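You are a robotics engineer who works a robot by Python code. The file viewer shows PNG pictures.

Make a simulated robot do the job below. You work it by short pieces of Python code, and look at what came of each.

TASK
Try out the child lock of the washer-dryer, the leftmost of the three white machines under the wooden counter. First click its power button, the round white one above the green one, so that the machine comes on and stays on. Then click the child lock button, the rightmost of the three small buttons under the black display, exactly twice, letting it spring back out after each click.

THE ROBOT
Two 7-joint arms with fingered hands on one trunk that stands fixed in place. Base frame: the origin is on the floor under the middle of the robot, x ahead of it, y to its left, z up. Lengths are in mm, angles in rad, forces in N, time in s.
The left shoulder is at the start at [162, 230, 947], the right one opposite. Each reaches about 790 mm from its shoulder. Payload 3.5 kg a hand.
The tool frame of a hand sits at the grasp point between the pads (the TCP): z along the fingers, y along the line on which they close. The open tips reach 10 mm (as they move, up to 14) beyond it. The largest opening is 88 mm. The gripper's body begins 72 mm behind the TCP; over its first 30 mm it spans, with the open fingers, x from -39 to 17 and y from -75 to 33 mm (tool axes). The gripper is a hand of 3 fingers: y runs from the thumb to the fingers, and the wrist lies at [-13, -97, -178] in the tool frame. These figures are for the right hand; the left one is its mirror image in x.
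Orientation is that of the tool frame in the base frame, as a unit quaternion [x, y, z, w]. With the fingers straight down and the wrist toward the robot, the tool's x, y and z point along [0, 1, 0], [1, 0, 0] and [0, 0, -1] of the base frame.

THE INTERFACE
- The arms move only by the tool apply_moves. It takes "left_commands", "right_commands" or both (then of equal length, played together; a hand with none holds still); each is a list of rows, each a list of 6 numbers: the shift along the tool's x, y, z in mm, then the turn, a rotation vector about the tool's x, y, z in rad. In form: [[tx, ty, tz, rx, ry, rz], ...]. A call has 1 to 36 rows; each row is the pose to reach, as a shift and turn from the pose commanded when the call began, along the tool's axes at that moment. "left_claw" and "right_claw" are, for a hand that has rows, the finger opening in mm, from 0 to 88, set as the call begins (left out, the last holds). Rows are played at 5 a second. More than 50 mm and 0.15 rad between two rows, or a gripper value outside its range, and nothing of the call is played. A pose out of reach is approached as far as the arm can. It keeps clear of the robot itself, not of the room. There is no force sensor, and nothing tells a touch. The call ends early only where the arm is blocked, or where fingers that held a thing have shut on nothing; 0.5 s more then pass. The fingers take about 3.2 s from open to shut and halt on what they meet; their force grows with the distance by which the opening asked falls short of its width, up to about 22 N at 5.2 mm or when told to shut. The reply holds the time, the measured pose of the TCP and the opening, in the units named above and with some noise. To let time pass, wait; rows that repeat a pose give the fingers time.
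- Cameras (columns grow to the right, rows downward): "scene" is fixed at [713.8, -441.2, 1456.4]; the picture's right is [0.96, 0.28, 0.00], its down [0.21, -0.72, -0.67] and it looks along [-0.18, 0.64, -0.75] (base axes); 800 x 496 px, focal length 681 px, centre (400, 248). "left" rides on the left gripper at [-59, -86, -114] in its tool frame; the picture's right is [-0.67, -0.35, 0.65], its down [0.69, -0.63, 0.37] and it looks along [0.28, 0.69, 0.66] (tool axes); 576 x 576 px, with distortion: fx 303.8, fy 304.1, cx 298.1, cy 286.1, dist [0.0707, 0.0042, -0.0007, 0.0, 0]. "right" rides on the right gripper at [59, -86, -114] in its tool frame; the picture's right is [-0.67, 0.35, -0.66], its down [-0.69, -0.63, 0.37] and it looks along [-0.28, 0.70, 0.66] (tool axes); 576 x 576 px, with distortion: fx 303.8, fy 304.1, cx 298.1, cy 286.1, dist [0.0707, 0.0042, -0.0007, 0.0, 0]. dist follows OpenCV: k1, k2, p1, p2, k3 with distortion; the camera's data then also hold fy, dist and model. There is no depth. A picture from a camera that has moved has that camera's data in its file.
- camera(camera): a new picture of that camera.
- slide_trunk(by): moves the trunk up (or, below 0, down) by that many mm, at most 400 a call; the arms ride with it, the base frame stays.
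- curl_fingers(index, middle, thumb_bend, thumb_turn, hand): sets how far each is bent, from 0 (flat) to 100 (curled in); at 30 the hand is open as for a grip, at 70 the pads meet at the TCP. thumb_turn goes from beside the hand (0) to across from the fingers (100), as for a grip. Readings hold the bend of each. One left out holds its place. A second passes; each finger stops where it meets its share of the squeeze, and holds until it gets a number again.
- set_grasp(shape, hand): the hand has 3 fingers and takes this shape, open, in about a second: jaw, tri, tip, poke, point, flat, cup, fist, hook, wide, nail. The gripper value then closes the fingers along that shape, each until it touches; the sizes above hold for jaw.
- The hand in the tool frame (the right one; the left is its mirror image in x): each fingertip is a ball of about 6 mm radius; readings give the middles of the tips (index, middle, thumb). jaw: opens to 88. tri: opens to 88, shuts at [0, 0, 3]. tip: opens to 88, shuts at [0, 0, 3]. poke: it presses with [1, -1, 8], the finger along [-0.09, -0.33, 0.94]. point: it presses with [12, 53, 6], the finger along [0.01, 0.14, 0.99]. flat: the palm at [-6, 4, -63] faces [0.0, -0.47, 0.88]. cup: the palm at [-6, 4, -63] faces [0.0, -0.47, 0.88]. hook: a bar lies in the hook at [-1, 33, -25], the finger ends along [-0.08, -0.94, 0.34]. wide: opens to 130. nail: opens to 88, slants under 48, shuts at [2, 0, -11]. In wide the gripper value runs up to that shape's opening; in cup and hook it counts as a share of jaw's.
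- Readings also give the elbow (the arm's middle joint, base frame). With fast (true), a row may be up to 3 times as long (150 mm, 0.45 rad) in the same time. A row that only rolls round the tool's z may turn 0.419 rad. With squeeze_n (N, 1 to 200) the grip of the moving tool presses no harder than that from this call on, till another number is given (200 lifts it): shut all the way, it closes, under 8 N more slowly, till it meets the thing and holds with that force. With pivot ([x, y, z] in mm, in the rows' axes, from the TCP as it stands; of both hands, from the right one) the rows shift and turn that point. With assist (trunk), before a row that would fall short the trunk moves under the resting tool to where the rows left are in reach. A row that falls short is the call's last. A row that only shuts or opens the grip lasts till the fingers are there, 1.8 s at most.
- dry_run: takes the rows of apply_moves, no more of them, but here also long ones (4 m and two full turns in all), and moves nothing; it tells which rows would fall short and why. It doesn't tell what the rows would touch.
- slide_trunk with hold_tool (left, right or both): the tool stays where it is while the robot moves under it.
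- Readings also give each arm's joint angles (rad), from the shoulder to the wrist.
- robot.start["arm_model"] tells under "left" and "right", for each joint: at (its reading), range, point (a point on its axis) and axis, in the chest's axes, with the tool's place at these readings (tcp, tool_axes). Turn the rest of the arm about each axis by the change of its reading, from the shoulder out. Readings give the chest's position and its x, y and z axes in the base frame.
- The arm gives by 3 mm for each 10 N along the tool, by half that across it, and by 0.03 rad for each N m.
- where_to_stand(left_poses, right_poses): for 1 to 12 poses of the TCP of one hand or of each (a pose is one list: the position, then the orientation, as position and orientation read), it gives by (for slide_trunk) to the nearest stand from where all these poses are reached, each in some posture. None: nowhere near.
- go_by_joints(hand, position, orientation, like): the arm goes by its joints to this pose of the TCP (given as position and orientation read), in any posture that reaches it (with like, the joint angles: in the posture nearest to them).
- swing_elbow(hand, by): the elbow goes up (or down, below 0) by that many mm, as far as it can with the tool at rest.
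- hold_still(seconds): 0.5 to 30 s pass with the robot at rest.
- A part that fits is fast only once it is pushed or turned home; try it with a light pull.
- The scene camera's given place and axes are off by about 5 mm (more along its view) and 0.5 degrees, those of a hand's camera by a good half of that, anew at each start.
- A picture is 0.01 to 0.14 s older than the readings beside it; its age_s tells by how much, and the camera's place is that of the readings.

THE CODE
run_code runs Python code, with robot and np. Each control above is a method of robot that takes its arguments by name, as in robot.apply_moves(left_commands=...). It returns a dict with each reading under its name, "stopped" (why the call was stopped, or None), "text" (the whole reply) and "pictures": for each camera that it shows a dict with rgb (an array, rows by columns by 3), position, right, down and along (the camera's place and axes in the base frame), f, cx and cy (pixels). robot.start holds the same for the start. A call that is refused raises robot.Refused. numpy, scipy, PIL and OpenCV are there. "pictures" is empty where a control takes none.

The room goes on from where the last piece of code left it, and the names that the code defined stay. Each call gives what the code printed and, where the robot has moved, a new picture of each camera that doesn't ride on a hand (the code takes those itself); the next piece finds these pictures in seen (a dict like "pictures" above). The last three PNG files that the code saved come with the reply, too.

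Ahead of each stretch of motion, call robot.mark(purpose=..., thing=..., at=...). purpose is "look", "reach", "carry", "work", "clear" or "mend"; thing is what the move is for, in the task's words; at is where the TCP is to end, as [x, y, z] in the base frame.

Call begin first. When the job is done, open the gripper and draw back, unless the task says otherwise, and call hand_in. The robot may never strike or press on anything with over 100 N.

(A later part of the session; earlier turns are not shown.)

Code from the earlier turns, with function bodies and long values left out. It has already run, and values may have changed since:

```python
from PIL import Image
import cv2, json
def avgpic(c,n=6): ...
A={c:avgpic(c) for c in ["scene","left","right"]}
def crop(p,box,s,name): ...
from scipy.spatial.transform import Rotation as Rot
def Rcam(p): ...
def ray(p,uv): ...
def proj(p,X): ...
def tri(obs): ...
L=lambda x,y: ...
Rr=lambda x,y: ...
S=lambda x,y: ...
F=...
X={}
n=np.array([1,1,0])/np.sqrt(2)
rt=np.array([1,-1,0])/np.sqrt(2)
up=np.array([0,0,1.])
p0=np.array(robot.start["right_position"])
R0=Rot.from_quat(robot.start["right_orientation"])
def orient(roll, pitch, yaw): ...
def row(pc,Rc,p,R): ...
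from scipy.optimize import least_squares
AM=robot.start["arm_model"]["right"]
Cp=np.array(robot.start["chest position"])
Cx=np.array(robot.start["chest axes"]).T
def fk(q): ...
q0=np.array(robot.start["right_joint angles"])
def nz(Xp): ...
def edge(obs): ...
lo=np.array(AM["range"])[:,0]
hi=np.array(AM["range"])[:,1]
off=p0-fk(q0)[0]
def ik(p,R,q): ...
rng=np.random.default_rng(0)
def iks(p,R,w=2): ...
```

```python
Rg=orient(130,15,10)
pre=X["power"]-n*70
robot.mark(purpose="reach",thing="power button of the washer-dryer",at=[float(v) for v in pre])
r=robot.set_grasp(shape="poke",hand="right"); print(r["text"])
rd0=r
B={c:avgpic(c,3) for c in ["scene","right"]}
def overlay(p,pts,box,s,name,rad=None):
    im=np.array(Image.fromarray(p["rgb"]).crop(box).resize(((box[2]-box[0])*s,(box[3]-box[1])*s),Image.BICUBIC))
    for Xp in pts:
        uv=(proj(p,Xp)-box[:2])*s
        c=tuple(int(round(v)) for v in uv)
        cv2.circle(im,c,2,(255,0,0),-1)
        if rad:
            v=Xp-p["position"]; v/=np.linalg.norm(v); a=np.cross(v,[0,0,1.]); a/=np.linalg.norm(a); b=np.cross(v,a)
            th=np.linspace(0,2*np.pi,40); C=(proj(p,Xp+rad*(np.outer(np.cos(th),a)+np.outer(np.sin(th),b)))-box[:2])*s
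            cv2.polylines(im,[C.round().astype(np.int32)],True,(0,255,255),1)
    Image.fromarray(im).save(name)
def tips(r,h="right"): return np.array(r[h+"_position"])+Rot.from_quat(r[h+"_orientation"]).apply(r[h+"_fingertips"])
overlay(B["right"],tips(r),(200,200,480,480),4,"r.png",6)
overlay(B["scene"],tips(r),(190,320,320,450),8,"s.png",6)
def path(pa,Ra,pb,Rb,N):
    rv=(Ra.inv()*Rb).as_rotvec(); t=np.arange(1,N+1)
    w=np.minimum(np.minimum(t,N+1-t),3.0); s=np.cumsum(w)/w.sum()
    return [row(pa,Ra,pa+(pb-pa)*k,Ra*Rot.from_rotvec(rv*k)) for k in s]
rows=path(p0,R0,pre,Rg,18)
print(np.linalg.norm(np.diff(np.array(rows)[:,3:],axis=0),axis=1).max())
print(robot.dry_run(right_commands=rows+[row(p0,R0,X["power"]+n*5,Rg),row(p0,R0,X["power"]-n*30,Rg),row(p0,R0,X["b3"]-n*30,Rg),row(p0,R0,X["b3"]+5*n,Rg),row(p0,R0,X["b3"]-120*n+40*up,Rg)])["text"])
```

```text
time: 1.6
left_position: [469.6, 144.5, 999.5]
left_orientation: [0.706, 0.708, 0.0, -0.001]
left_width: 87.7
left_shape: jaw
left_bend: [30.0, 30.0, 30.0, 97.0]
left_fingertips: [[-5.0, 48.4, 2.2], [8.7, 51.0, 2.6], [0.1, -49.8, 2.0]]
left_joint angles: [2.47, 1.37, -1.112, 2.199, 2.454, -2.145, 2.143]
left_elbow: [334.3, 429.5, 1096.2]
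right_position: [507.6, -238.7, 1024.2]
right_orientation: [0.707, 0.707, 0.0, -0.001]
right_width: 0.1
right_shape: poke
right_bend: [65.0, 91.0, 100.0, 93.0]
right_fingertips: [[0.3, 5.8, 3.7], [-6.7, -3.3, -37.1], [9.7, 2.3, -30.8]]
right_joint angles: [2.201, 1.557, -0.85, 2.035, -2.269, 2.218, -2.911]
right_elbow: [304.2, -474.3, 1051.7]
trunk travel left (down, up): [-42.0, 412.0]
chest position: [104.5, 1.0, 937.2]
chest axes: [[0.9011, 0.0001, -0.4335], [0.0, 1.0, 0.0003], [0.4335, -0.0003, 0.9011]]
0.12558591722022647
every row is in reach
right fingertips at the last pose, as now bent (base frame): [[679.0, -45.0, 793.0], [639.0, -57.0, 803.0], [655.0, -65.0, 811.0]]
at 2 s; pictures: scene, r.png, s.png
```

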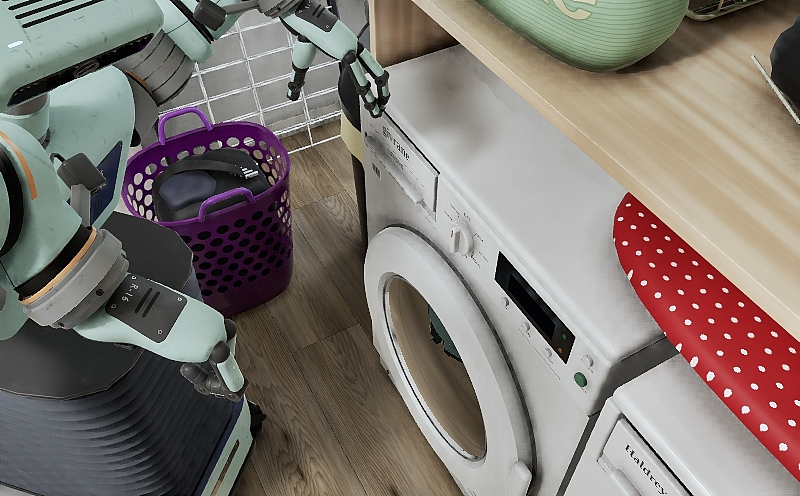

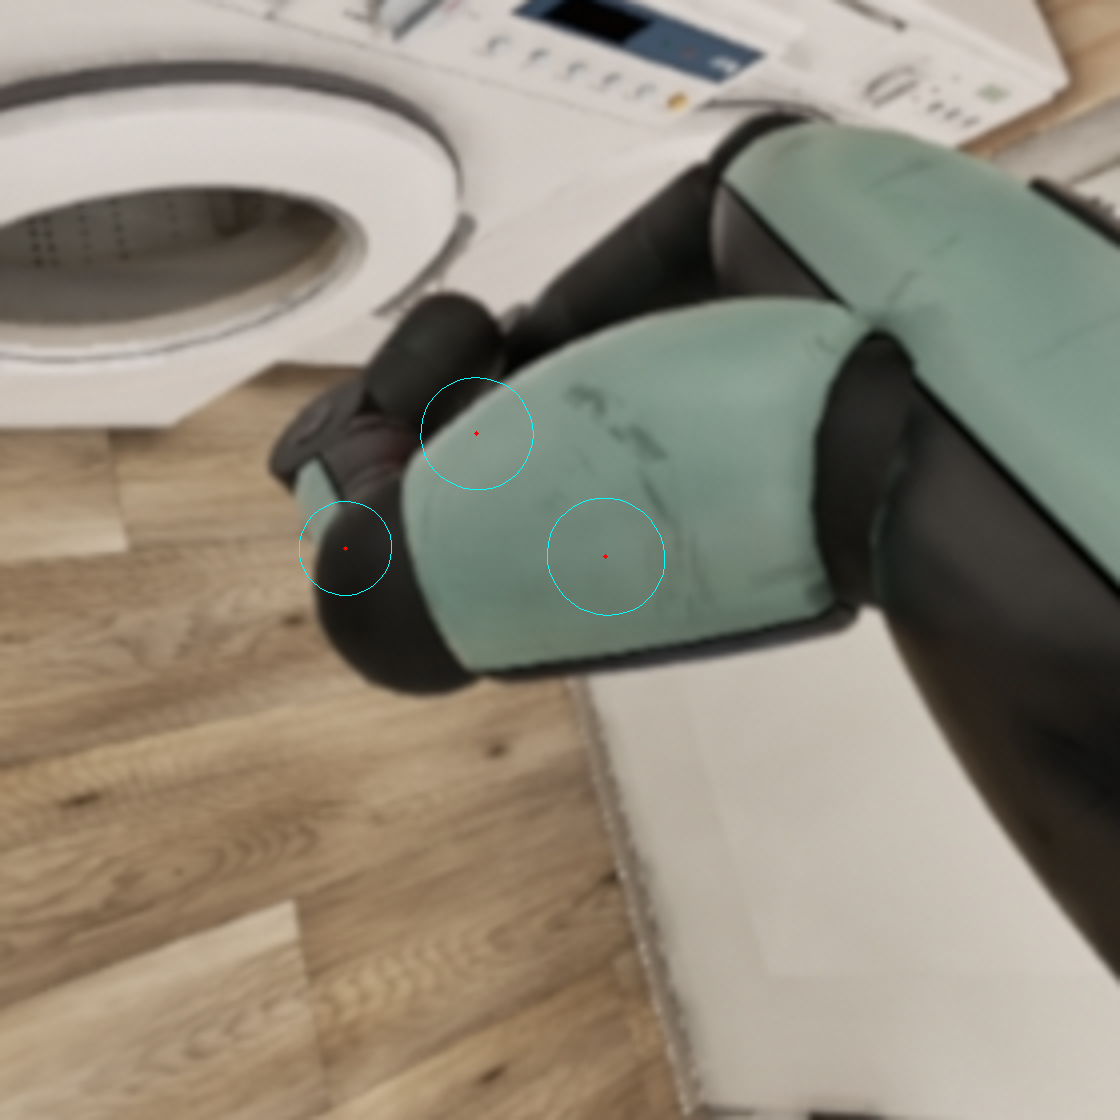

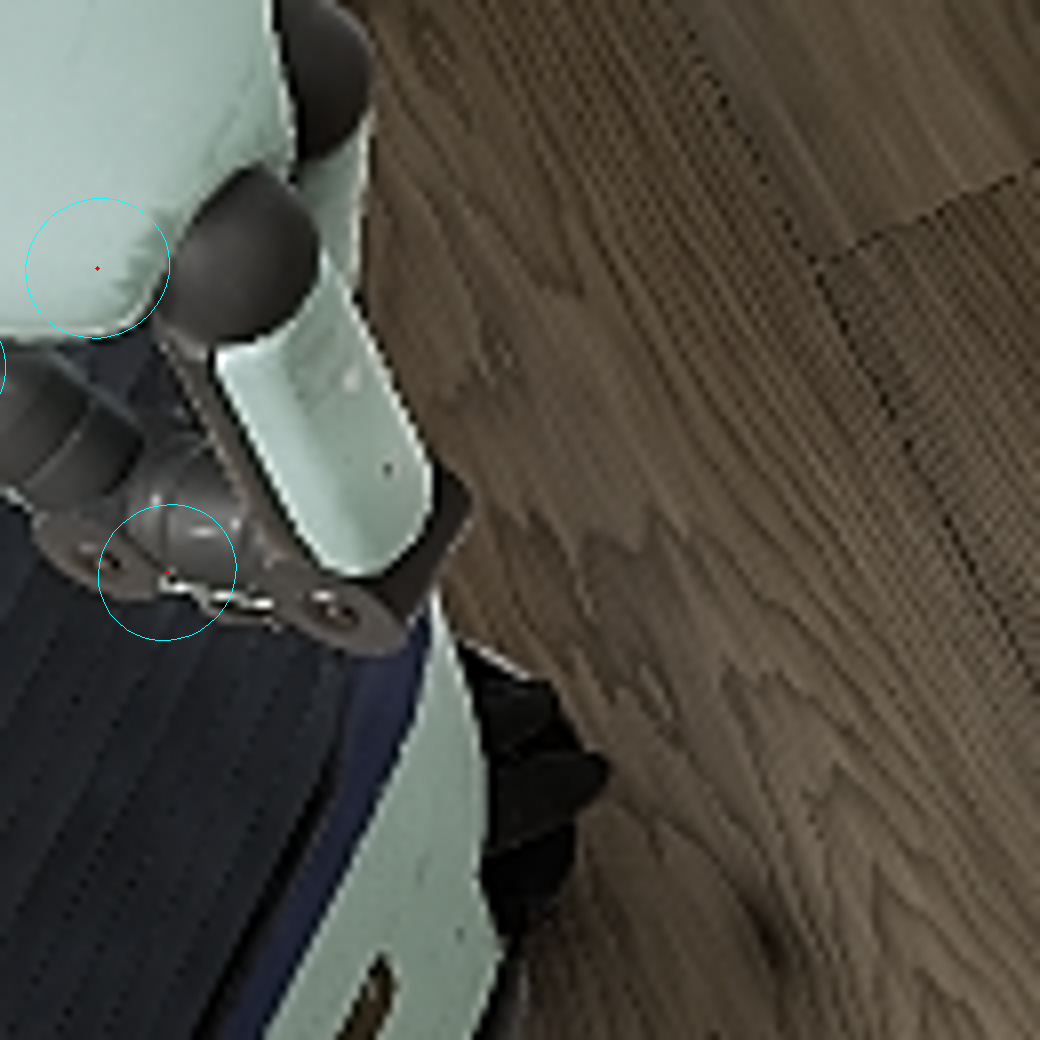

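```python
Rg=orient(135,12,17)
print("finger",Rg.apply([-.09,-.33,.94]).round(2),"n in tool",Rg.inv().apply(n).round(2))
tipc=np.array([0.5,4.0,3.7])
pre=X["power"]-n*66-Rg.apply(tipc)
rows=path(p0,R0,pre,Rg,18)
print(np.linalg.norm(np.diff(np.array(rows)[:,3:],axis=0),axis=1).max())
d=robot.dry_run(right_commands=rows+[row(p0,R0,X["power"]+n*5,Rg),row(p0,R0,X["power"]-n*30,Rg),row(p0,R0,X["b3"]-n*30,Rg),row(p0,R0,X["b3"]+5*n,Rg),row(p0,R0,X["b3"]-120*n+40*up,Rg)])["text"]
print(d)
if d.startswith("every row"):
    robot.mark(purpose="reach",thing="power button of the washer-dryer",at=[float(v) for v in pre])
    r=robot.apply_moves(right_commands=rows); print(r["text"]); print(pre,Rg.as_quat())
    pc=pre.copy(); rd1=r
    C={c:avgpic(c,4) for c in ["scene","left","right"]}
    Image.fromarray(C["left"]["rgb"]).resize((1152,1152),Image.BICUBIC).save("l.png")
    overlay(C["right"],list(X.values()),(0,0,576,576),2,"r.png")
    overlay(C["scene"],tips(r),(440,280,620,440),6,"s.png",6)
```

```text
finger [ 0.7   0.71 -0.03] n in tool [-0.07 -0.35  0.94]
0.13622843994952177
every row is in reach
right fingertips at the last pose, as now bent (base frame): [[678.0, -45.0, 793.0], [637.0, -53.0, 802.0], [651.0, -63.0, 809.0]]
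time: 6.2
left_position: [469.9, 144.3, 998.8]
left_orientation: [0.706, 0.708, -0.001, 0.0]
left_width: 87.7
left_shape: jaw
left_bend: [30.0, 30.0, 30.0, 97.0]
left_fingertips: [[-5.0, 48.4, 2.2], [8.7, 51.0, 2.6], [0.1, -49.8, 2.0]]
left_joint angles: [2.473, 1.37, -1.112, 2.199, 2.456, -2.145, 2.145]
left_elbow: [334.3, 429.5, 1096.2]
right_position: [747.2, -41.9, 819.7]
right_orientation: [0.768, -0.112, 0.507, -0.375]
right_width: 0.1
right_shape: poke
right_bend: [71.0, 93.0, 100.0, 100.0]
right_fingertips: [[1.1, 1.6, 2.5], [-7.5, -3.8, -39.4], [5.4, -2.1, -35.1]]
right_joint angles: [2.049, 0.806, -1.548, 1.66, -2.868, 1.491, 0.169]
right_elbow: [456.8, -308.2, 976.4]
right joints allow a turn about the tool's z of: [5.061, -0.698]
trunk travel left (down, up): [-42.0, 412.0]
chest position: [105.4, 1.0, 936.7]
chest axes: [[0.9007, -0.0002, -0.4344], [0.0, 1.0, -0.0005], [0.4344, 0.0005, 0.9007]]
[747.97920252 -42.01522934 817.98807947] [ 0.76860968 -0.11486949  0.50588351 -0.37433411]
at 6 s; pictures: scene, l.png, r.png, s.png
```

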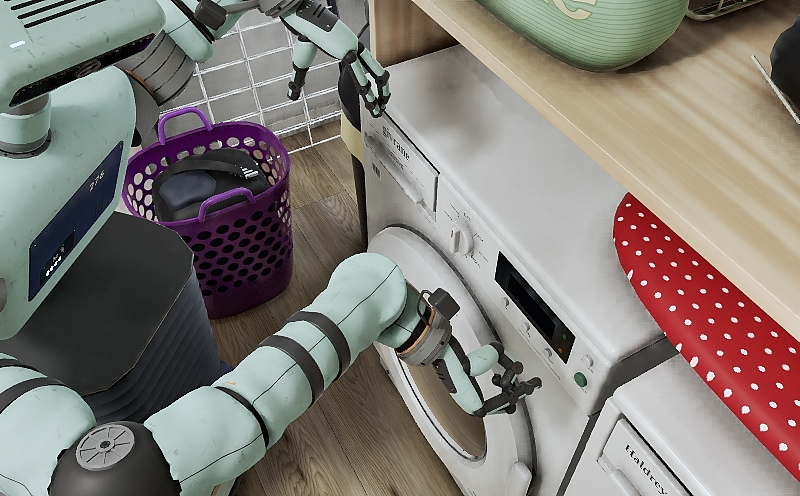

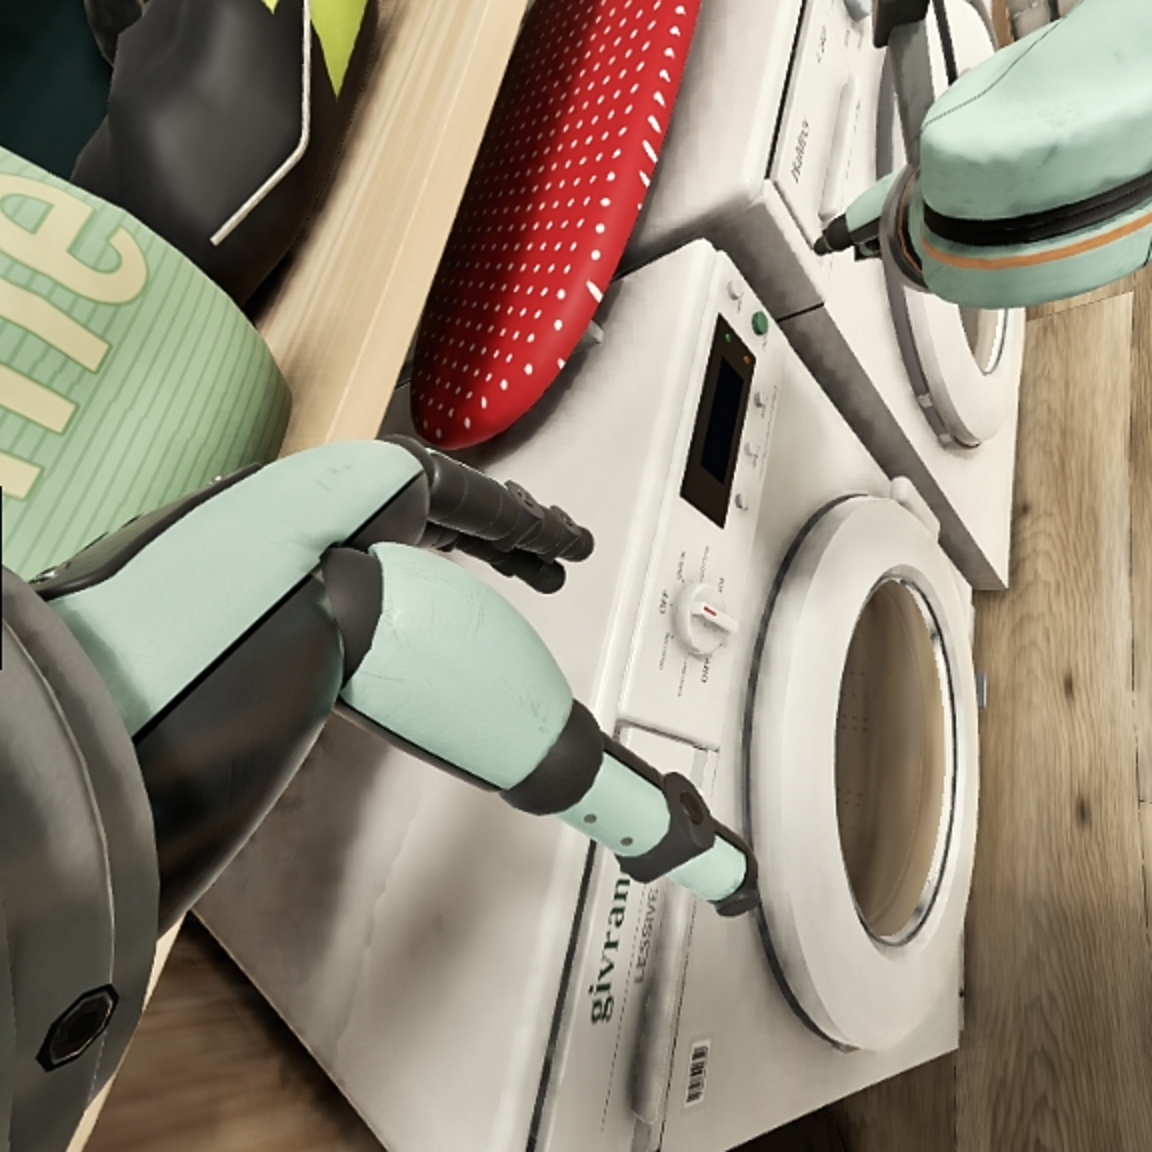

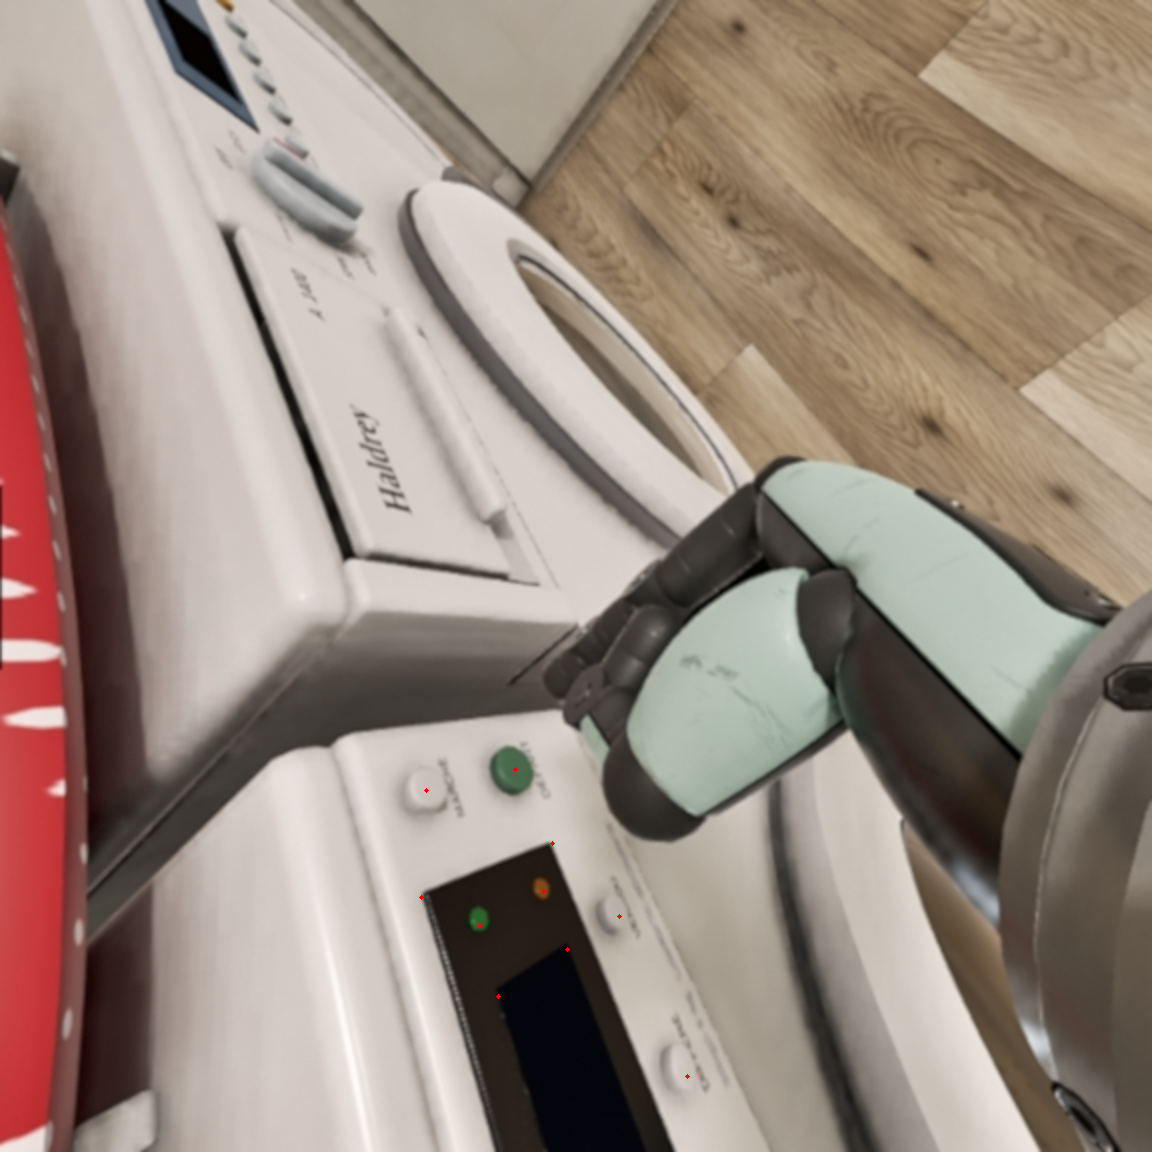

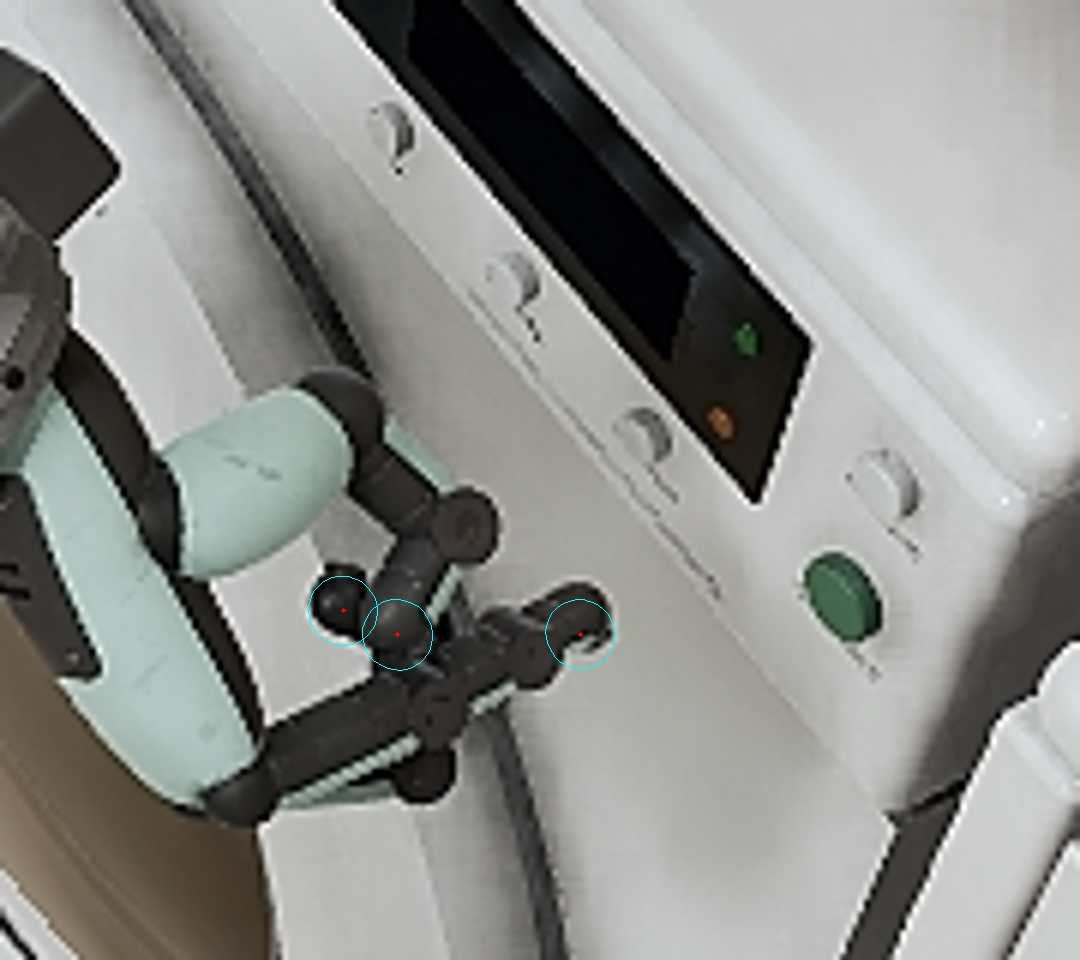

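```python
rr=robot.camera(camera="right"); print(rr["text"])
print({k:v for k,v in C["right"].items() if k!="rgb"})
print({k:v for k,v in C["left"].items() if k!="rgb"})
crop(C["right"],(185,310,365,520),6,"r.png")
crop(C["left"],(340,90,450,220),9,"l.png")
crop(C["scene"],(480,325,610,420),9,"s.png")
```

```text
taken
{'position': array([658.1, -67. , 944.4]), 'right': array([-0.8028, -0.1732, -0.5705]), 'down': array([-0.1306,  0.9848, -0.1152]), 'along': array([ 0.5818, -0.0179, -0.8132]), 'f': 303.8, 'cx': 298.1, 'cy': 286.1, 'fy': 304.1, 'dist': array([ 0.0707,  0.0042, -0.0007,  0.    ,  0.    ]), 'model': 'radial', 'age_s': 0.104}
{'position': array([ 384. ,   85.8, 1113.5]), 'right': array([-0.3479, -0.6717, -0.654 ]), 'down': array([-0.6297,  0.6842, -0.3678]), 'along': array([ 0.6946,  0.2838, -0.6611]), 'f': 303.8, 'cx': 298.1, 'cy': 286.1, 'fy': 304.1, 'dist': array([ 0.0707,  0.0042, -0.0007,  0.    ,  0.    ]), 'model': 'radial', 'age_s': 0.097}
at 6 s; pictures: r.png, l.png, s.png
```

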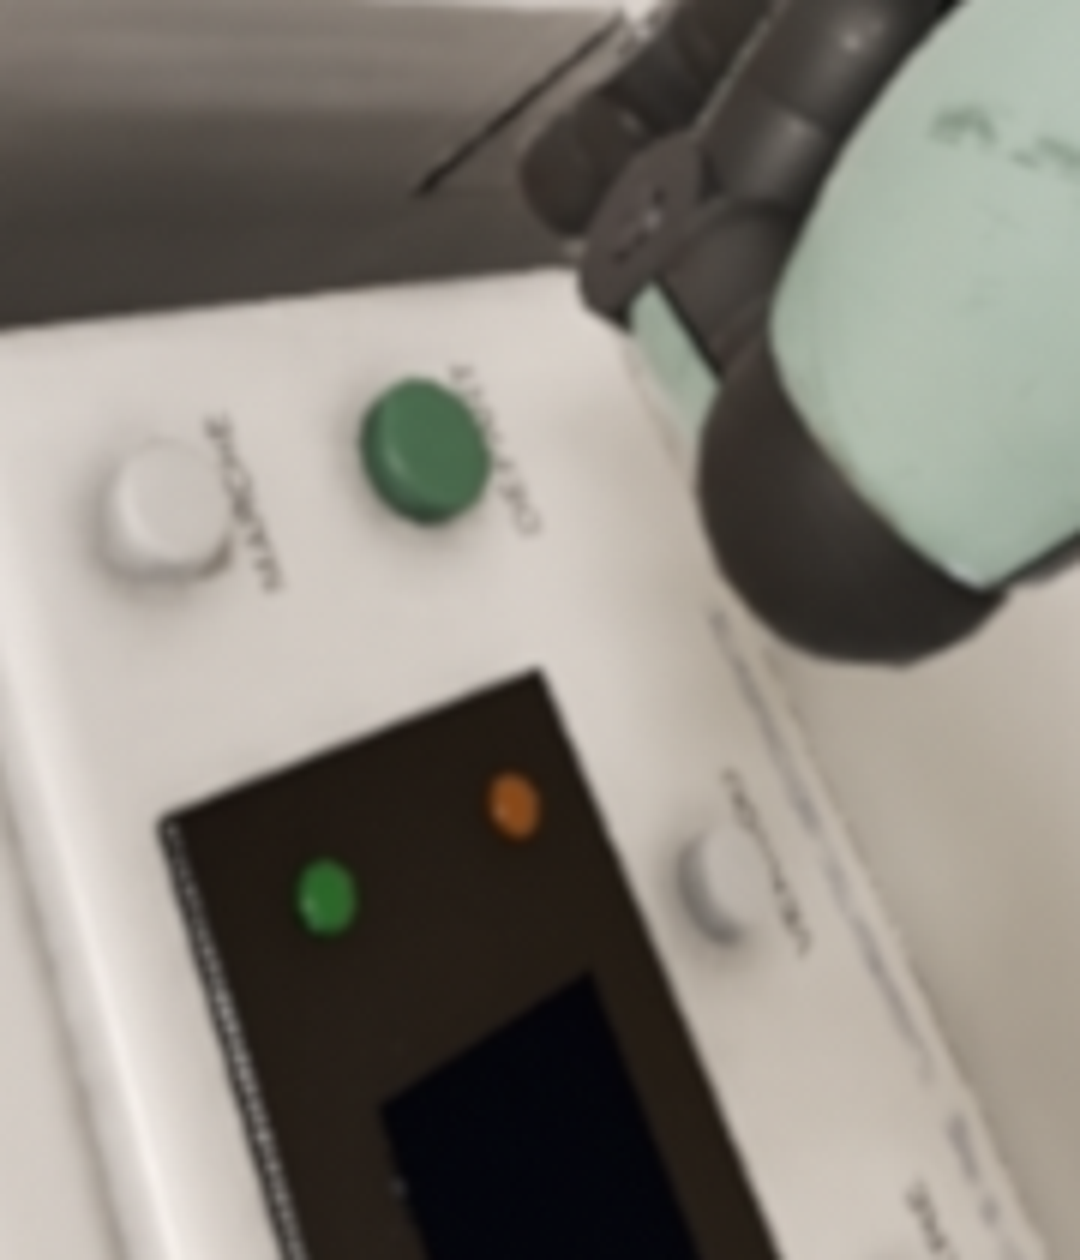

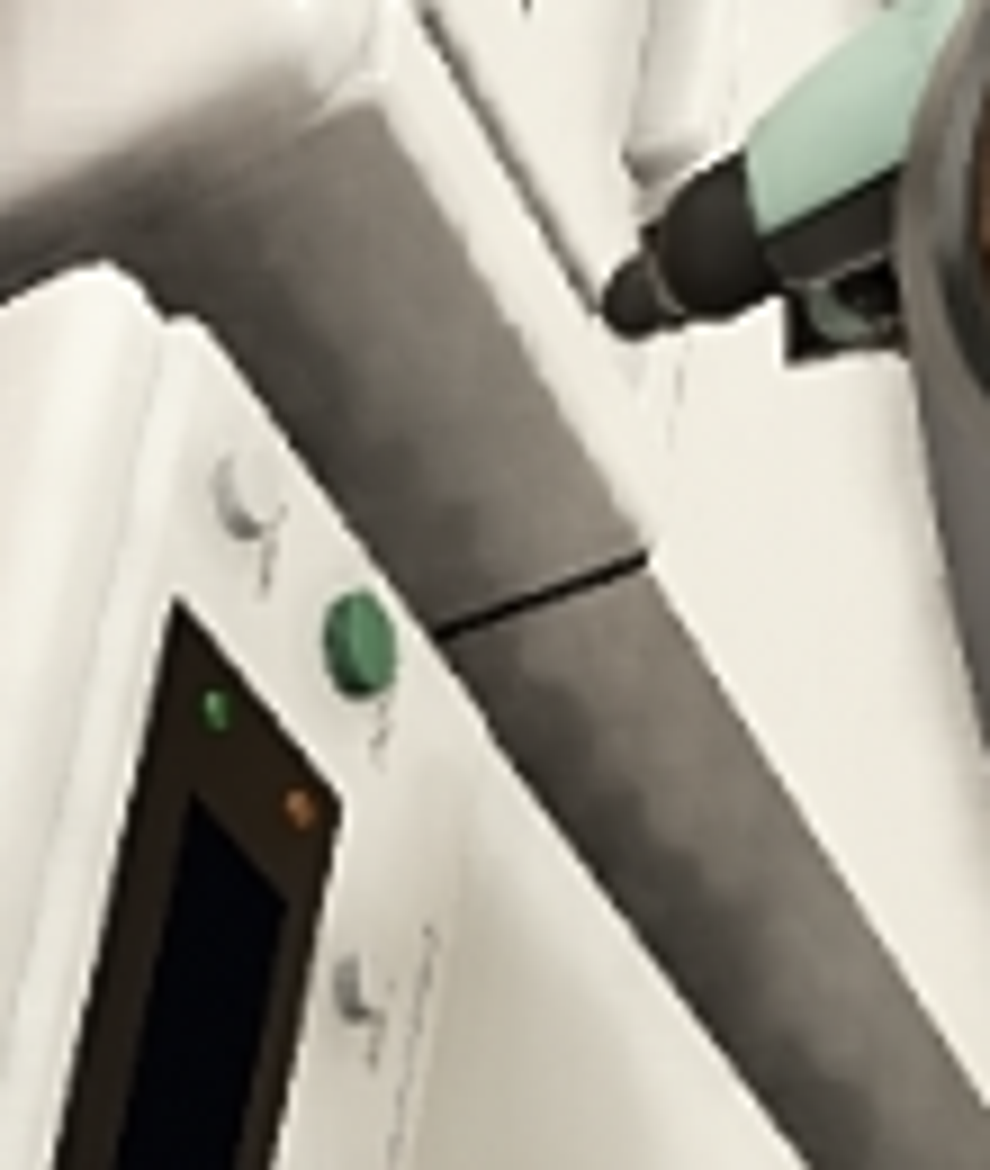

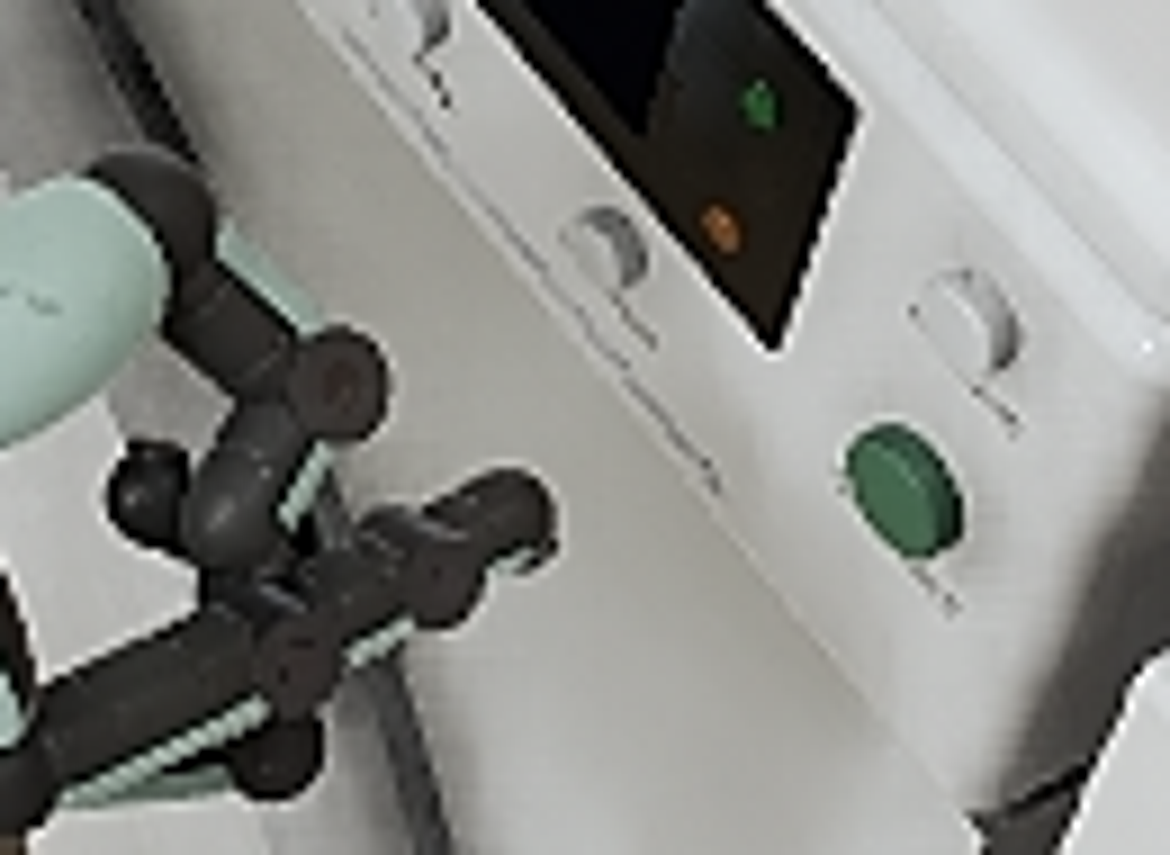

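```python
R2=lambda x,y:(185+x/6,310+y/6); L2=lambda x,y:(340+x/9,90+y/9); S2=lambda x,y:(480+x/9,325+y/9)
views={"scene":("scene",A["scene"]),"left":("left",A["left"]),"right":("right",A["right"]),"r2":("right",C["right"]),"l2":("left",C["left"])}
G={k:dict(v) for k,v in F.items()}
for k,uv in dict(dTR=R2(157,820),dBR=R2(541,665),ledG=R2(327,897),ledO=R2(514,805),green=R2(434,445),power=R2(174,502),b3=R2(735,877),iTR=R2(380,1107),iBR=R2(591,970)).items(): G[k]["r2"]=uv
for k,uv in dict(dTR=L2(176,596),dBR=L2(345,802),ledG=L2(216,709),ledO=L2(299,807),green=L2(367,642)).items(): G[k]["l2"]=uv
G["tip"]=dict(scene=S2(506,519),l2=L2(637,303),r2=R2(587,170))
T1=tips(rd1); T0=tips(robot.start); T0l=tips(robot.start,"left")
known=[("scene",T1[2],S2(235,518),1.2),("scene",T1[1],S2(158,497),1.2),
       ("right",T0[0],(309.5,276.5),2.5),("right",T0[1],(323,292.5),2.5),("right",T0[2],(234,447),3.5),
       ("left",T0l[0],(287.5,271.5),2.5),("left",T0l[1],(273.5,287.5),2.5),("left",T0l[2],(366,445),3.5)]
def solve():
    keys=list(G); vk=list(views); cams=["scene","left","right"]
    def unpack(x):
        m={c:x[6*i:6*i+6] for i,c in enumerate(cams)}; o=18
        w={v:x[o+6*i:o+6*i+6] for i,v in enumerate(vk)}; o+=6*len(vk)
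        pts={k:x[o+3*i:o+3*i+3] for i,k in enumerate(keys)}
        V={}
        for v,(c,p) in views.items(): V[v]=corr(p,m[c]+w[v])
        return m,w,pts,V
    def f(x):
        m,w,pts,V=unpack(x); res=[]
        for c in cams: res+=list(m[c]/(np.array([4,4,7,.007,.007,.007]) if c=="scene" else np.array([2.2,2.2,3.5,.004,.004,.004])))
        for v in vk: res+=list(w[v]/np.array([.4,.4,.4,.0018,.0018,.0018]))
        for k in keys:
            for v,uv in G[k].items(): res+=list((proj(V[v],pts[k])-uv)/(0.9 if k in("power","b1","b2","b3") or k.startswith("tip") else 0.4))
        for v,Xk,uv,s in known: res+=list((proj(V[v],Xk)-uv)/s)
        for k,t in tipprior.items(): res+=list((pts[k]-t)/0.8)
        res+=[(pts["dTR"][2]-pts["dTL"][2])/.3,(pts["dBR"][2]-pts["dBL"][2])/.3]+list((pts["dTR"]-pts["dBR"])[:2]/.3)+list((pts["dTL"]-pts["dBL"])[:2]/.3)
        return np.array(res)
    x0=np.r_[np.zeros(18+6*len(vk)),np.concatenate([X[k] if k in X else tipprior[k] for k in keys])]
    s=least_squares(f,x0,x_scale="jac"); print("cost",2*s.cost,len(s.fun)-len(x0))
    return unpack(s.x)
def corr(p,d):
    Rm=Rcam(p); q=dict(p); q["position"]=p["position"]+Rm@d[:3]; Rn=Rm@Rot.from_rotvec(d[3:]).as_matrix()
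    q["right"],q["down"],q["along"]=Rn.T; return q
tipprior={"tip":T1[0]}
m,w,Y,V=solve()
for c in m: print(c,m[c].round(4))
for k in Y: print(k,Y[k].round(1),nz(Y[k]),{v:(proj(V[v],Y[k])-uv).round(1).tolist() for v,uv in G[k].items()})
print("tip reading",T1[0].round(1),nz(T1[0]))
def ring(c,r): 
    th=np.linspace(0,2*np.pi,40); return c+r*(np.outer(np.cos(th),rt)+np.outer(np.sin(th),up))
def draw(p,curves,box,s,name,gain=False):
    im=np.array(Image.fromarray(p["rgb"]).crop(box).resize(((box[2]-box[0])*s,(box[3]-box[1])*s),Image.BICUBIC))
    if gain: im=np.clip((im.astype(float)-130)*2.5,0,255).astype(np.uint8)
    for cv,col in curves:
        for u in (proj(p,cv)-box[:2])*s: cv2.circle(im,(int(round(u[0])),int(round(u[1]))),1,col,-1)
    Image.fromarray(im).save(name)
cur=[]
for k,rad in [("power",8.5),("green",10),("b3",6.5)]:
    cur+=[(ring(Y[k],rad),(255,0,0)),(ring(Y[k]+4.5*n,rad),(0,0,255))]
draw(V["r2"],cur,(190,360,330,480),8,"r.png",True); draw(V["scene"],cur,(530,335,605,400),14,"s.png",True)
```

```text
cost 36.18627687697427 89
scene [-2.2007e+00  1.8680e+00 -7.6710e-01  3.0000e-04  4.3000e-03  4.1000e-03]
left [-1.3294e+00  1.3283e+00  1.7751e+00 -8.0000e-04  4.3000e-03  3.9000e-03]
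right [ 6.623e-01  7.830e-02 -2.242e+00  2.400e-03 -4.000e-04  0.000e+00]
dTR [783.9  25.4 822.7] [572.3 536.4 822.7] {'left': [-0.2, -0.1], 'right': [-0.0, 0.1], 'scene': [-0.4, -0.1], 'r2': [-0.1, -0.2], 'l2': [0.0, 0.0]}
dBR [783.9  25.3 766.5] [572.2 536.4 766.5] {'left': [-0.4, -0.0], 'right': [-0.2, 0.2], 'scene': [-0.0, -0.1], 'r2': [0.1, -0.1], 'l2': [-0.4, 0.1]}
dTL [679.3 130.6 822.7] [572.7 388.  822.7] {'left': [0.3, -0.0], 'scene': [-0.1, -0.1]}
dBL [679.2 130.5 766.5] [572.6 388.  766.5] {'left': [-0.2, 0.1], 'scene': [0.2, 0.1]}
ledG [773.5  32.5 809.1] [569.9 523.9 809.1] {'left': [0.4, 0.1], 'right': [-0.0, -0.4], 'scene': [0.2, 0.3], 'r2': [-0.0, 0.1], 'l2': [0.2, -0.1]}
ledO [773.5  32.5 781.4] [569.9 524.  781.4] {'left': [0.0, -0.0], 'right': [0.2, -0.2], 'scene': [0.1, -0.2], 'r2': [0.1, -0.0], 'l2': [0.1, 0.2]}
green [800.2   3.6 773.6] [568.4 563.2 773.6] {'left': [0.0, -0.0], 'right': [0.0, -0.1], 'scene': [-0.0, 0.0], 'r2': [0.0, -0.0], 'l2': [-0.0, 0.1]}
power [800.4   3.8 812.7] [568.7 563.3 812.7] {'left': [0.2, -0.2], 'right': [-0.0, 0.1], 'scene': [0.2, 0.0], 'r2': [0.0, 0.2]}
b3 [760.8  43.7 753.2] [568.9 507.1 753.2] {'left': [-0.2, -0.2], 'right': [0.3, 0.7], 'scene': [0.4, -0.6], 'r2': [0.3, 0.2]}
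b2 [729.1  75.8 753.2] [569.1 462.  753.2] {'left': [0.1, 0.3], 'right': [0.3, 0.2], 'scene': [0.1, -0.5]}
b1 [697.7 107.2 753.1] [569.1 417.6 753.1] {'left': [0.2, 0.0], 'scene': [0.1, -0.1]}
iTR [761.9  45.  810.2] [570.6 506.9 810.2] {'left': [-0.1, -0.2], 'right': [-0.0, 0.2], 'scene': [0.2, -0.0], 'r2': [0.1, 0.1]}
iBR [761.8  44.7 779.6] [570.2 507.  779.6] {'left': [0.2, 0.0], 'right': [-0.2, 0.1], 'scene': [-0.1, 0.3], 'r2': [-0.2, 0.1]}
tip [750.6 -42.1 819.1] [500.9 560.5 819.1] {'scene': [0.2, 0.2], 'l2': [0.8, -0.3], 'r2': [0.2, 0.3]}
tip reading [750.2 -42.5 818.8] [500.4 560.5 818.8]
at 6 s; pictures: r.png, s.png
```

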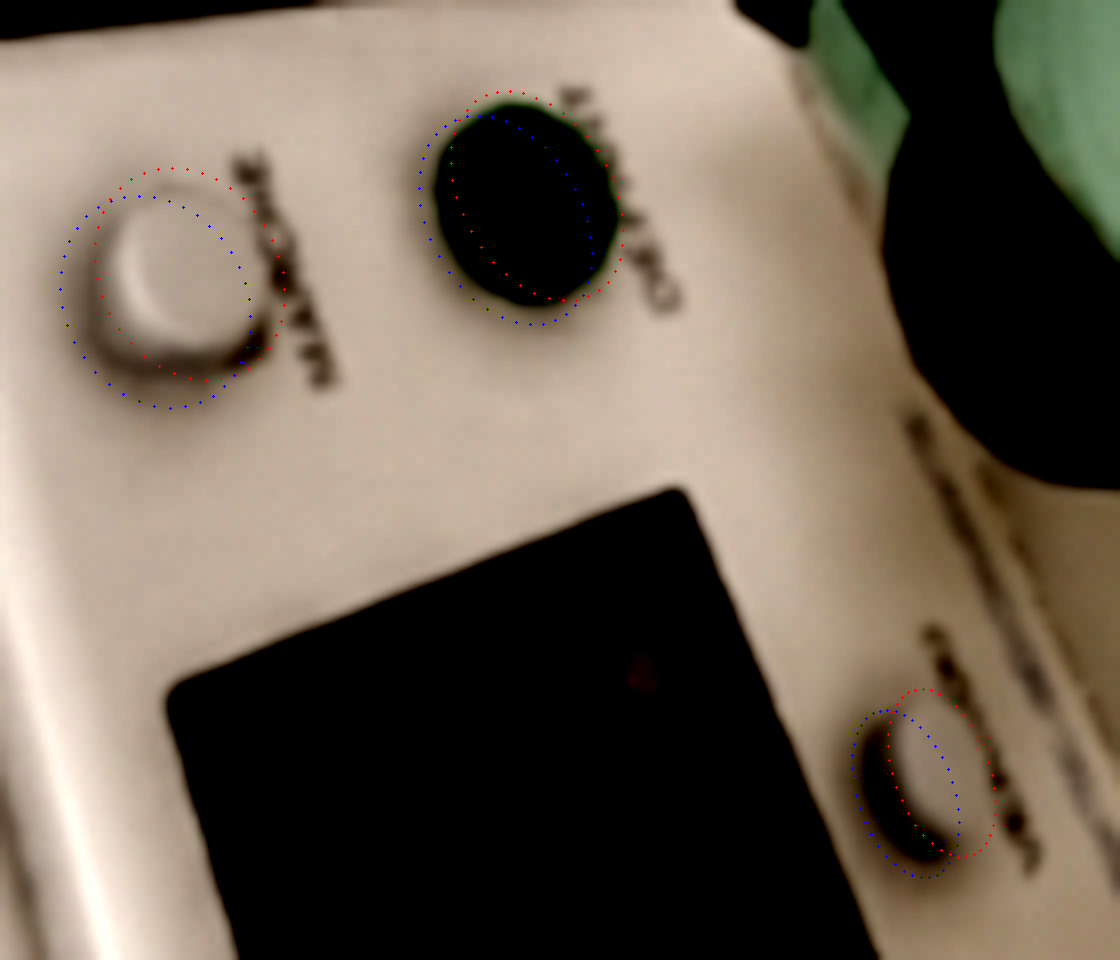

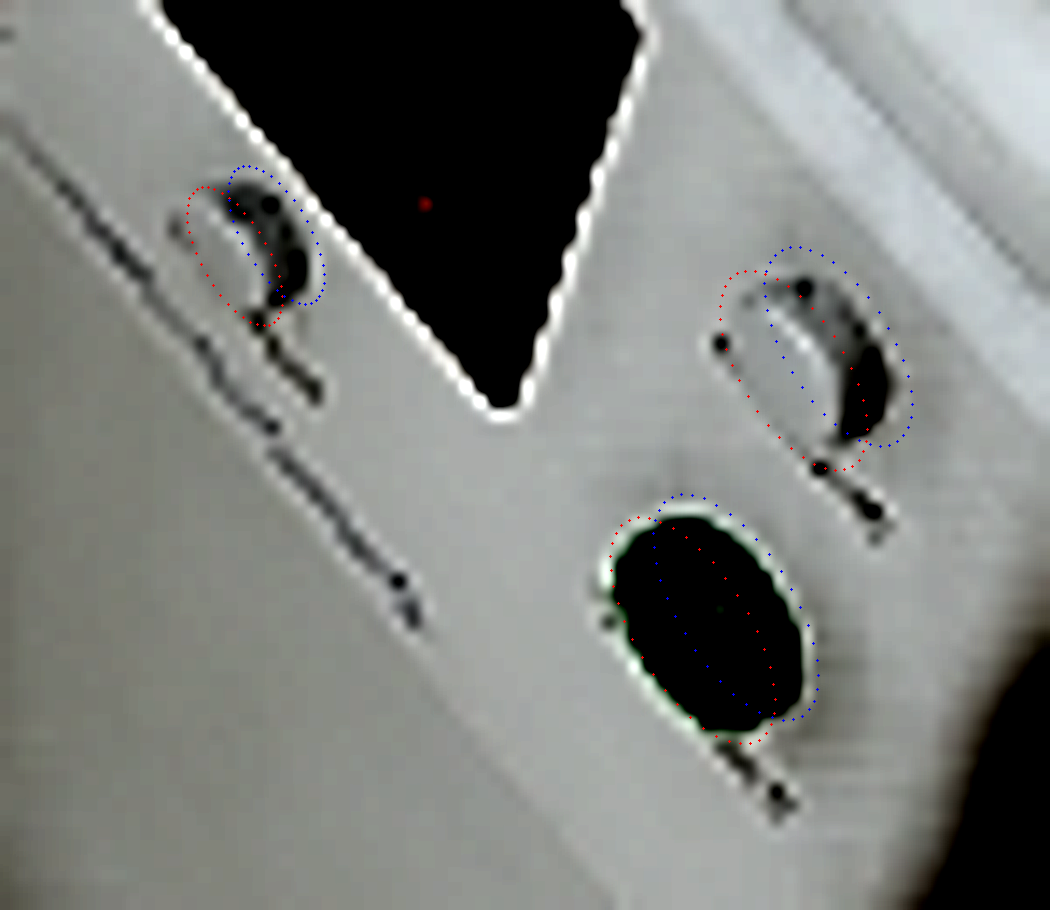

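```python
tipc=np.array([1.1,1.6,2.5])
def go(points,show=True):
    global pc
    rows=[row(pc,Rg,np.array(p),Rg) for p in points]
    r=robot.apply_moves(right_commands=rows); pc=np.array(points[-1],float)
    if show: rep(r)
    return r
def rep(r):
    print("t",r["time"],"stopped",r["stopped"],"| cmd tip",nz(pc+Rg.apply(tipc)),"meas tip",nz(tips(r)[0]),"tcp err",nz(np.array(r["right_position"])-pc),"bend",r["right_bend"],"tip",r["right_fingertips"][0],"q",r["right_joint angles"],"rot err",(Rg.inv()*Rot.from_quat(r["right_orientation"])).as_rotvec().round(3))
def tcp_for(btn,gap): return btn-n*(6+gap)-Rg.apply(tipc)
PW=Y["power"].copy(); CL=Y["b3"].copy()
tg=tcp_for(PW,7)
robot.mark(purpose="reach",thing="power button of the washer-dryer",at=[float(v) for v in tg])
s0=pc.copy()
rd2=go([s0+(tg-s0)*k for k in (0.2,0.5,0.78,0.94,1.0)])
D={c:avgpic(c,3) for c in ["scene","left","right"]}
def show(D,r,btn,rad):
    for c,s,h in [("scene",10,50),("left",14,35),("right",6,85)]:
        p=corr(D[c],m[c]+(w["scene"] if c=="scene" else 0)); u=proj(p,btn).round().astype(int)
        box=(int(u[0]-h),int(u[1]-h),int(u[0]+h),int(u[1]+h))
        t=tips(r)[0]; v=t-p["position"]; v/=np.linalg.norm(v); a=np.cross(v,up); a/=np.linalg.norm(a); b=np.cross(v,a); th=np.linspace(0,2*np.pi,30)
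        draw(p,[(ring(btn,rad),(255,0,0)),(t+6*(np.outer(np.cos(th),a)+np.outer(np.sin(th),b)),(0,255,255))],box,s,c[0]+".png")
show(D,rd2,PW,7)
```

```text
t 7.7 stopped None | cmd tip [555.7 563.3 812.7] meas tip [555.2 562.5 815.6] tcp err [-0.4 -0.7  3. ] bend [71.0, 93.0, 100.0, 100.0] tip [1.1, 1.6, 2.5] q [2.164, 0.625, -1.726, 1.363, -2.663, 1.274, 0.251] rot err [ 0.005  0.    -0.004]
at 8 s; pictures: scene, s.png, l.png, r.png
```

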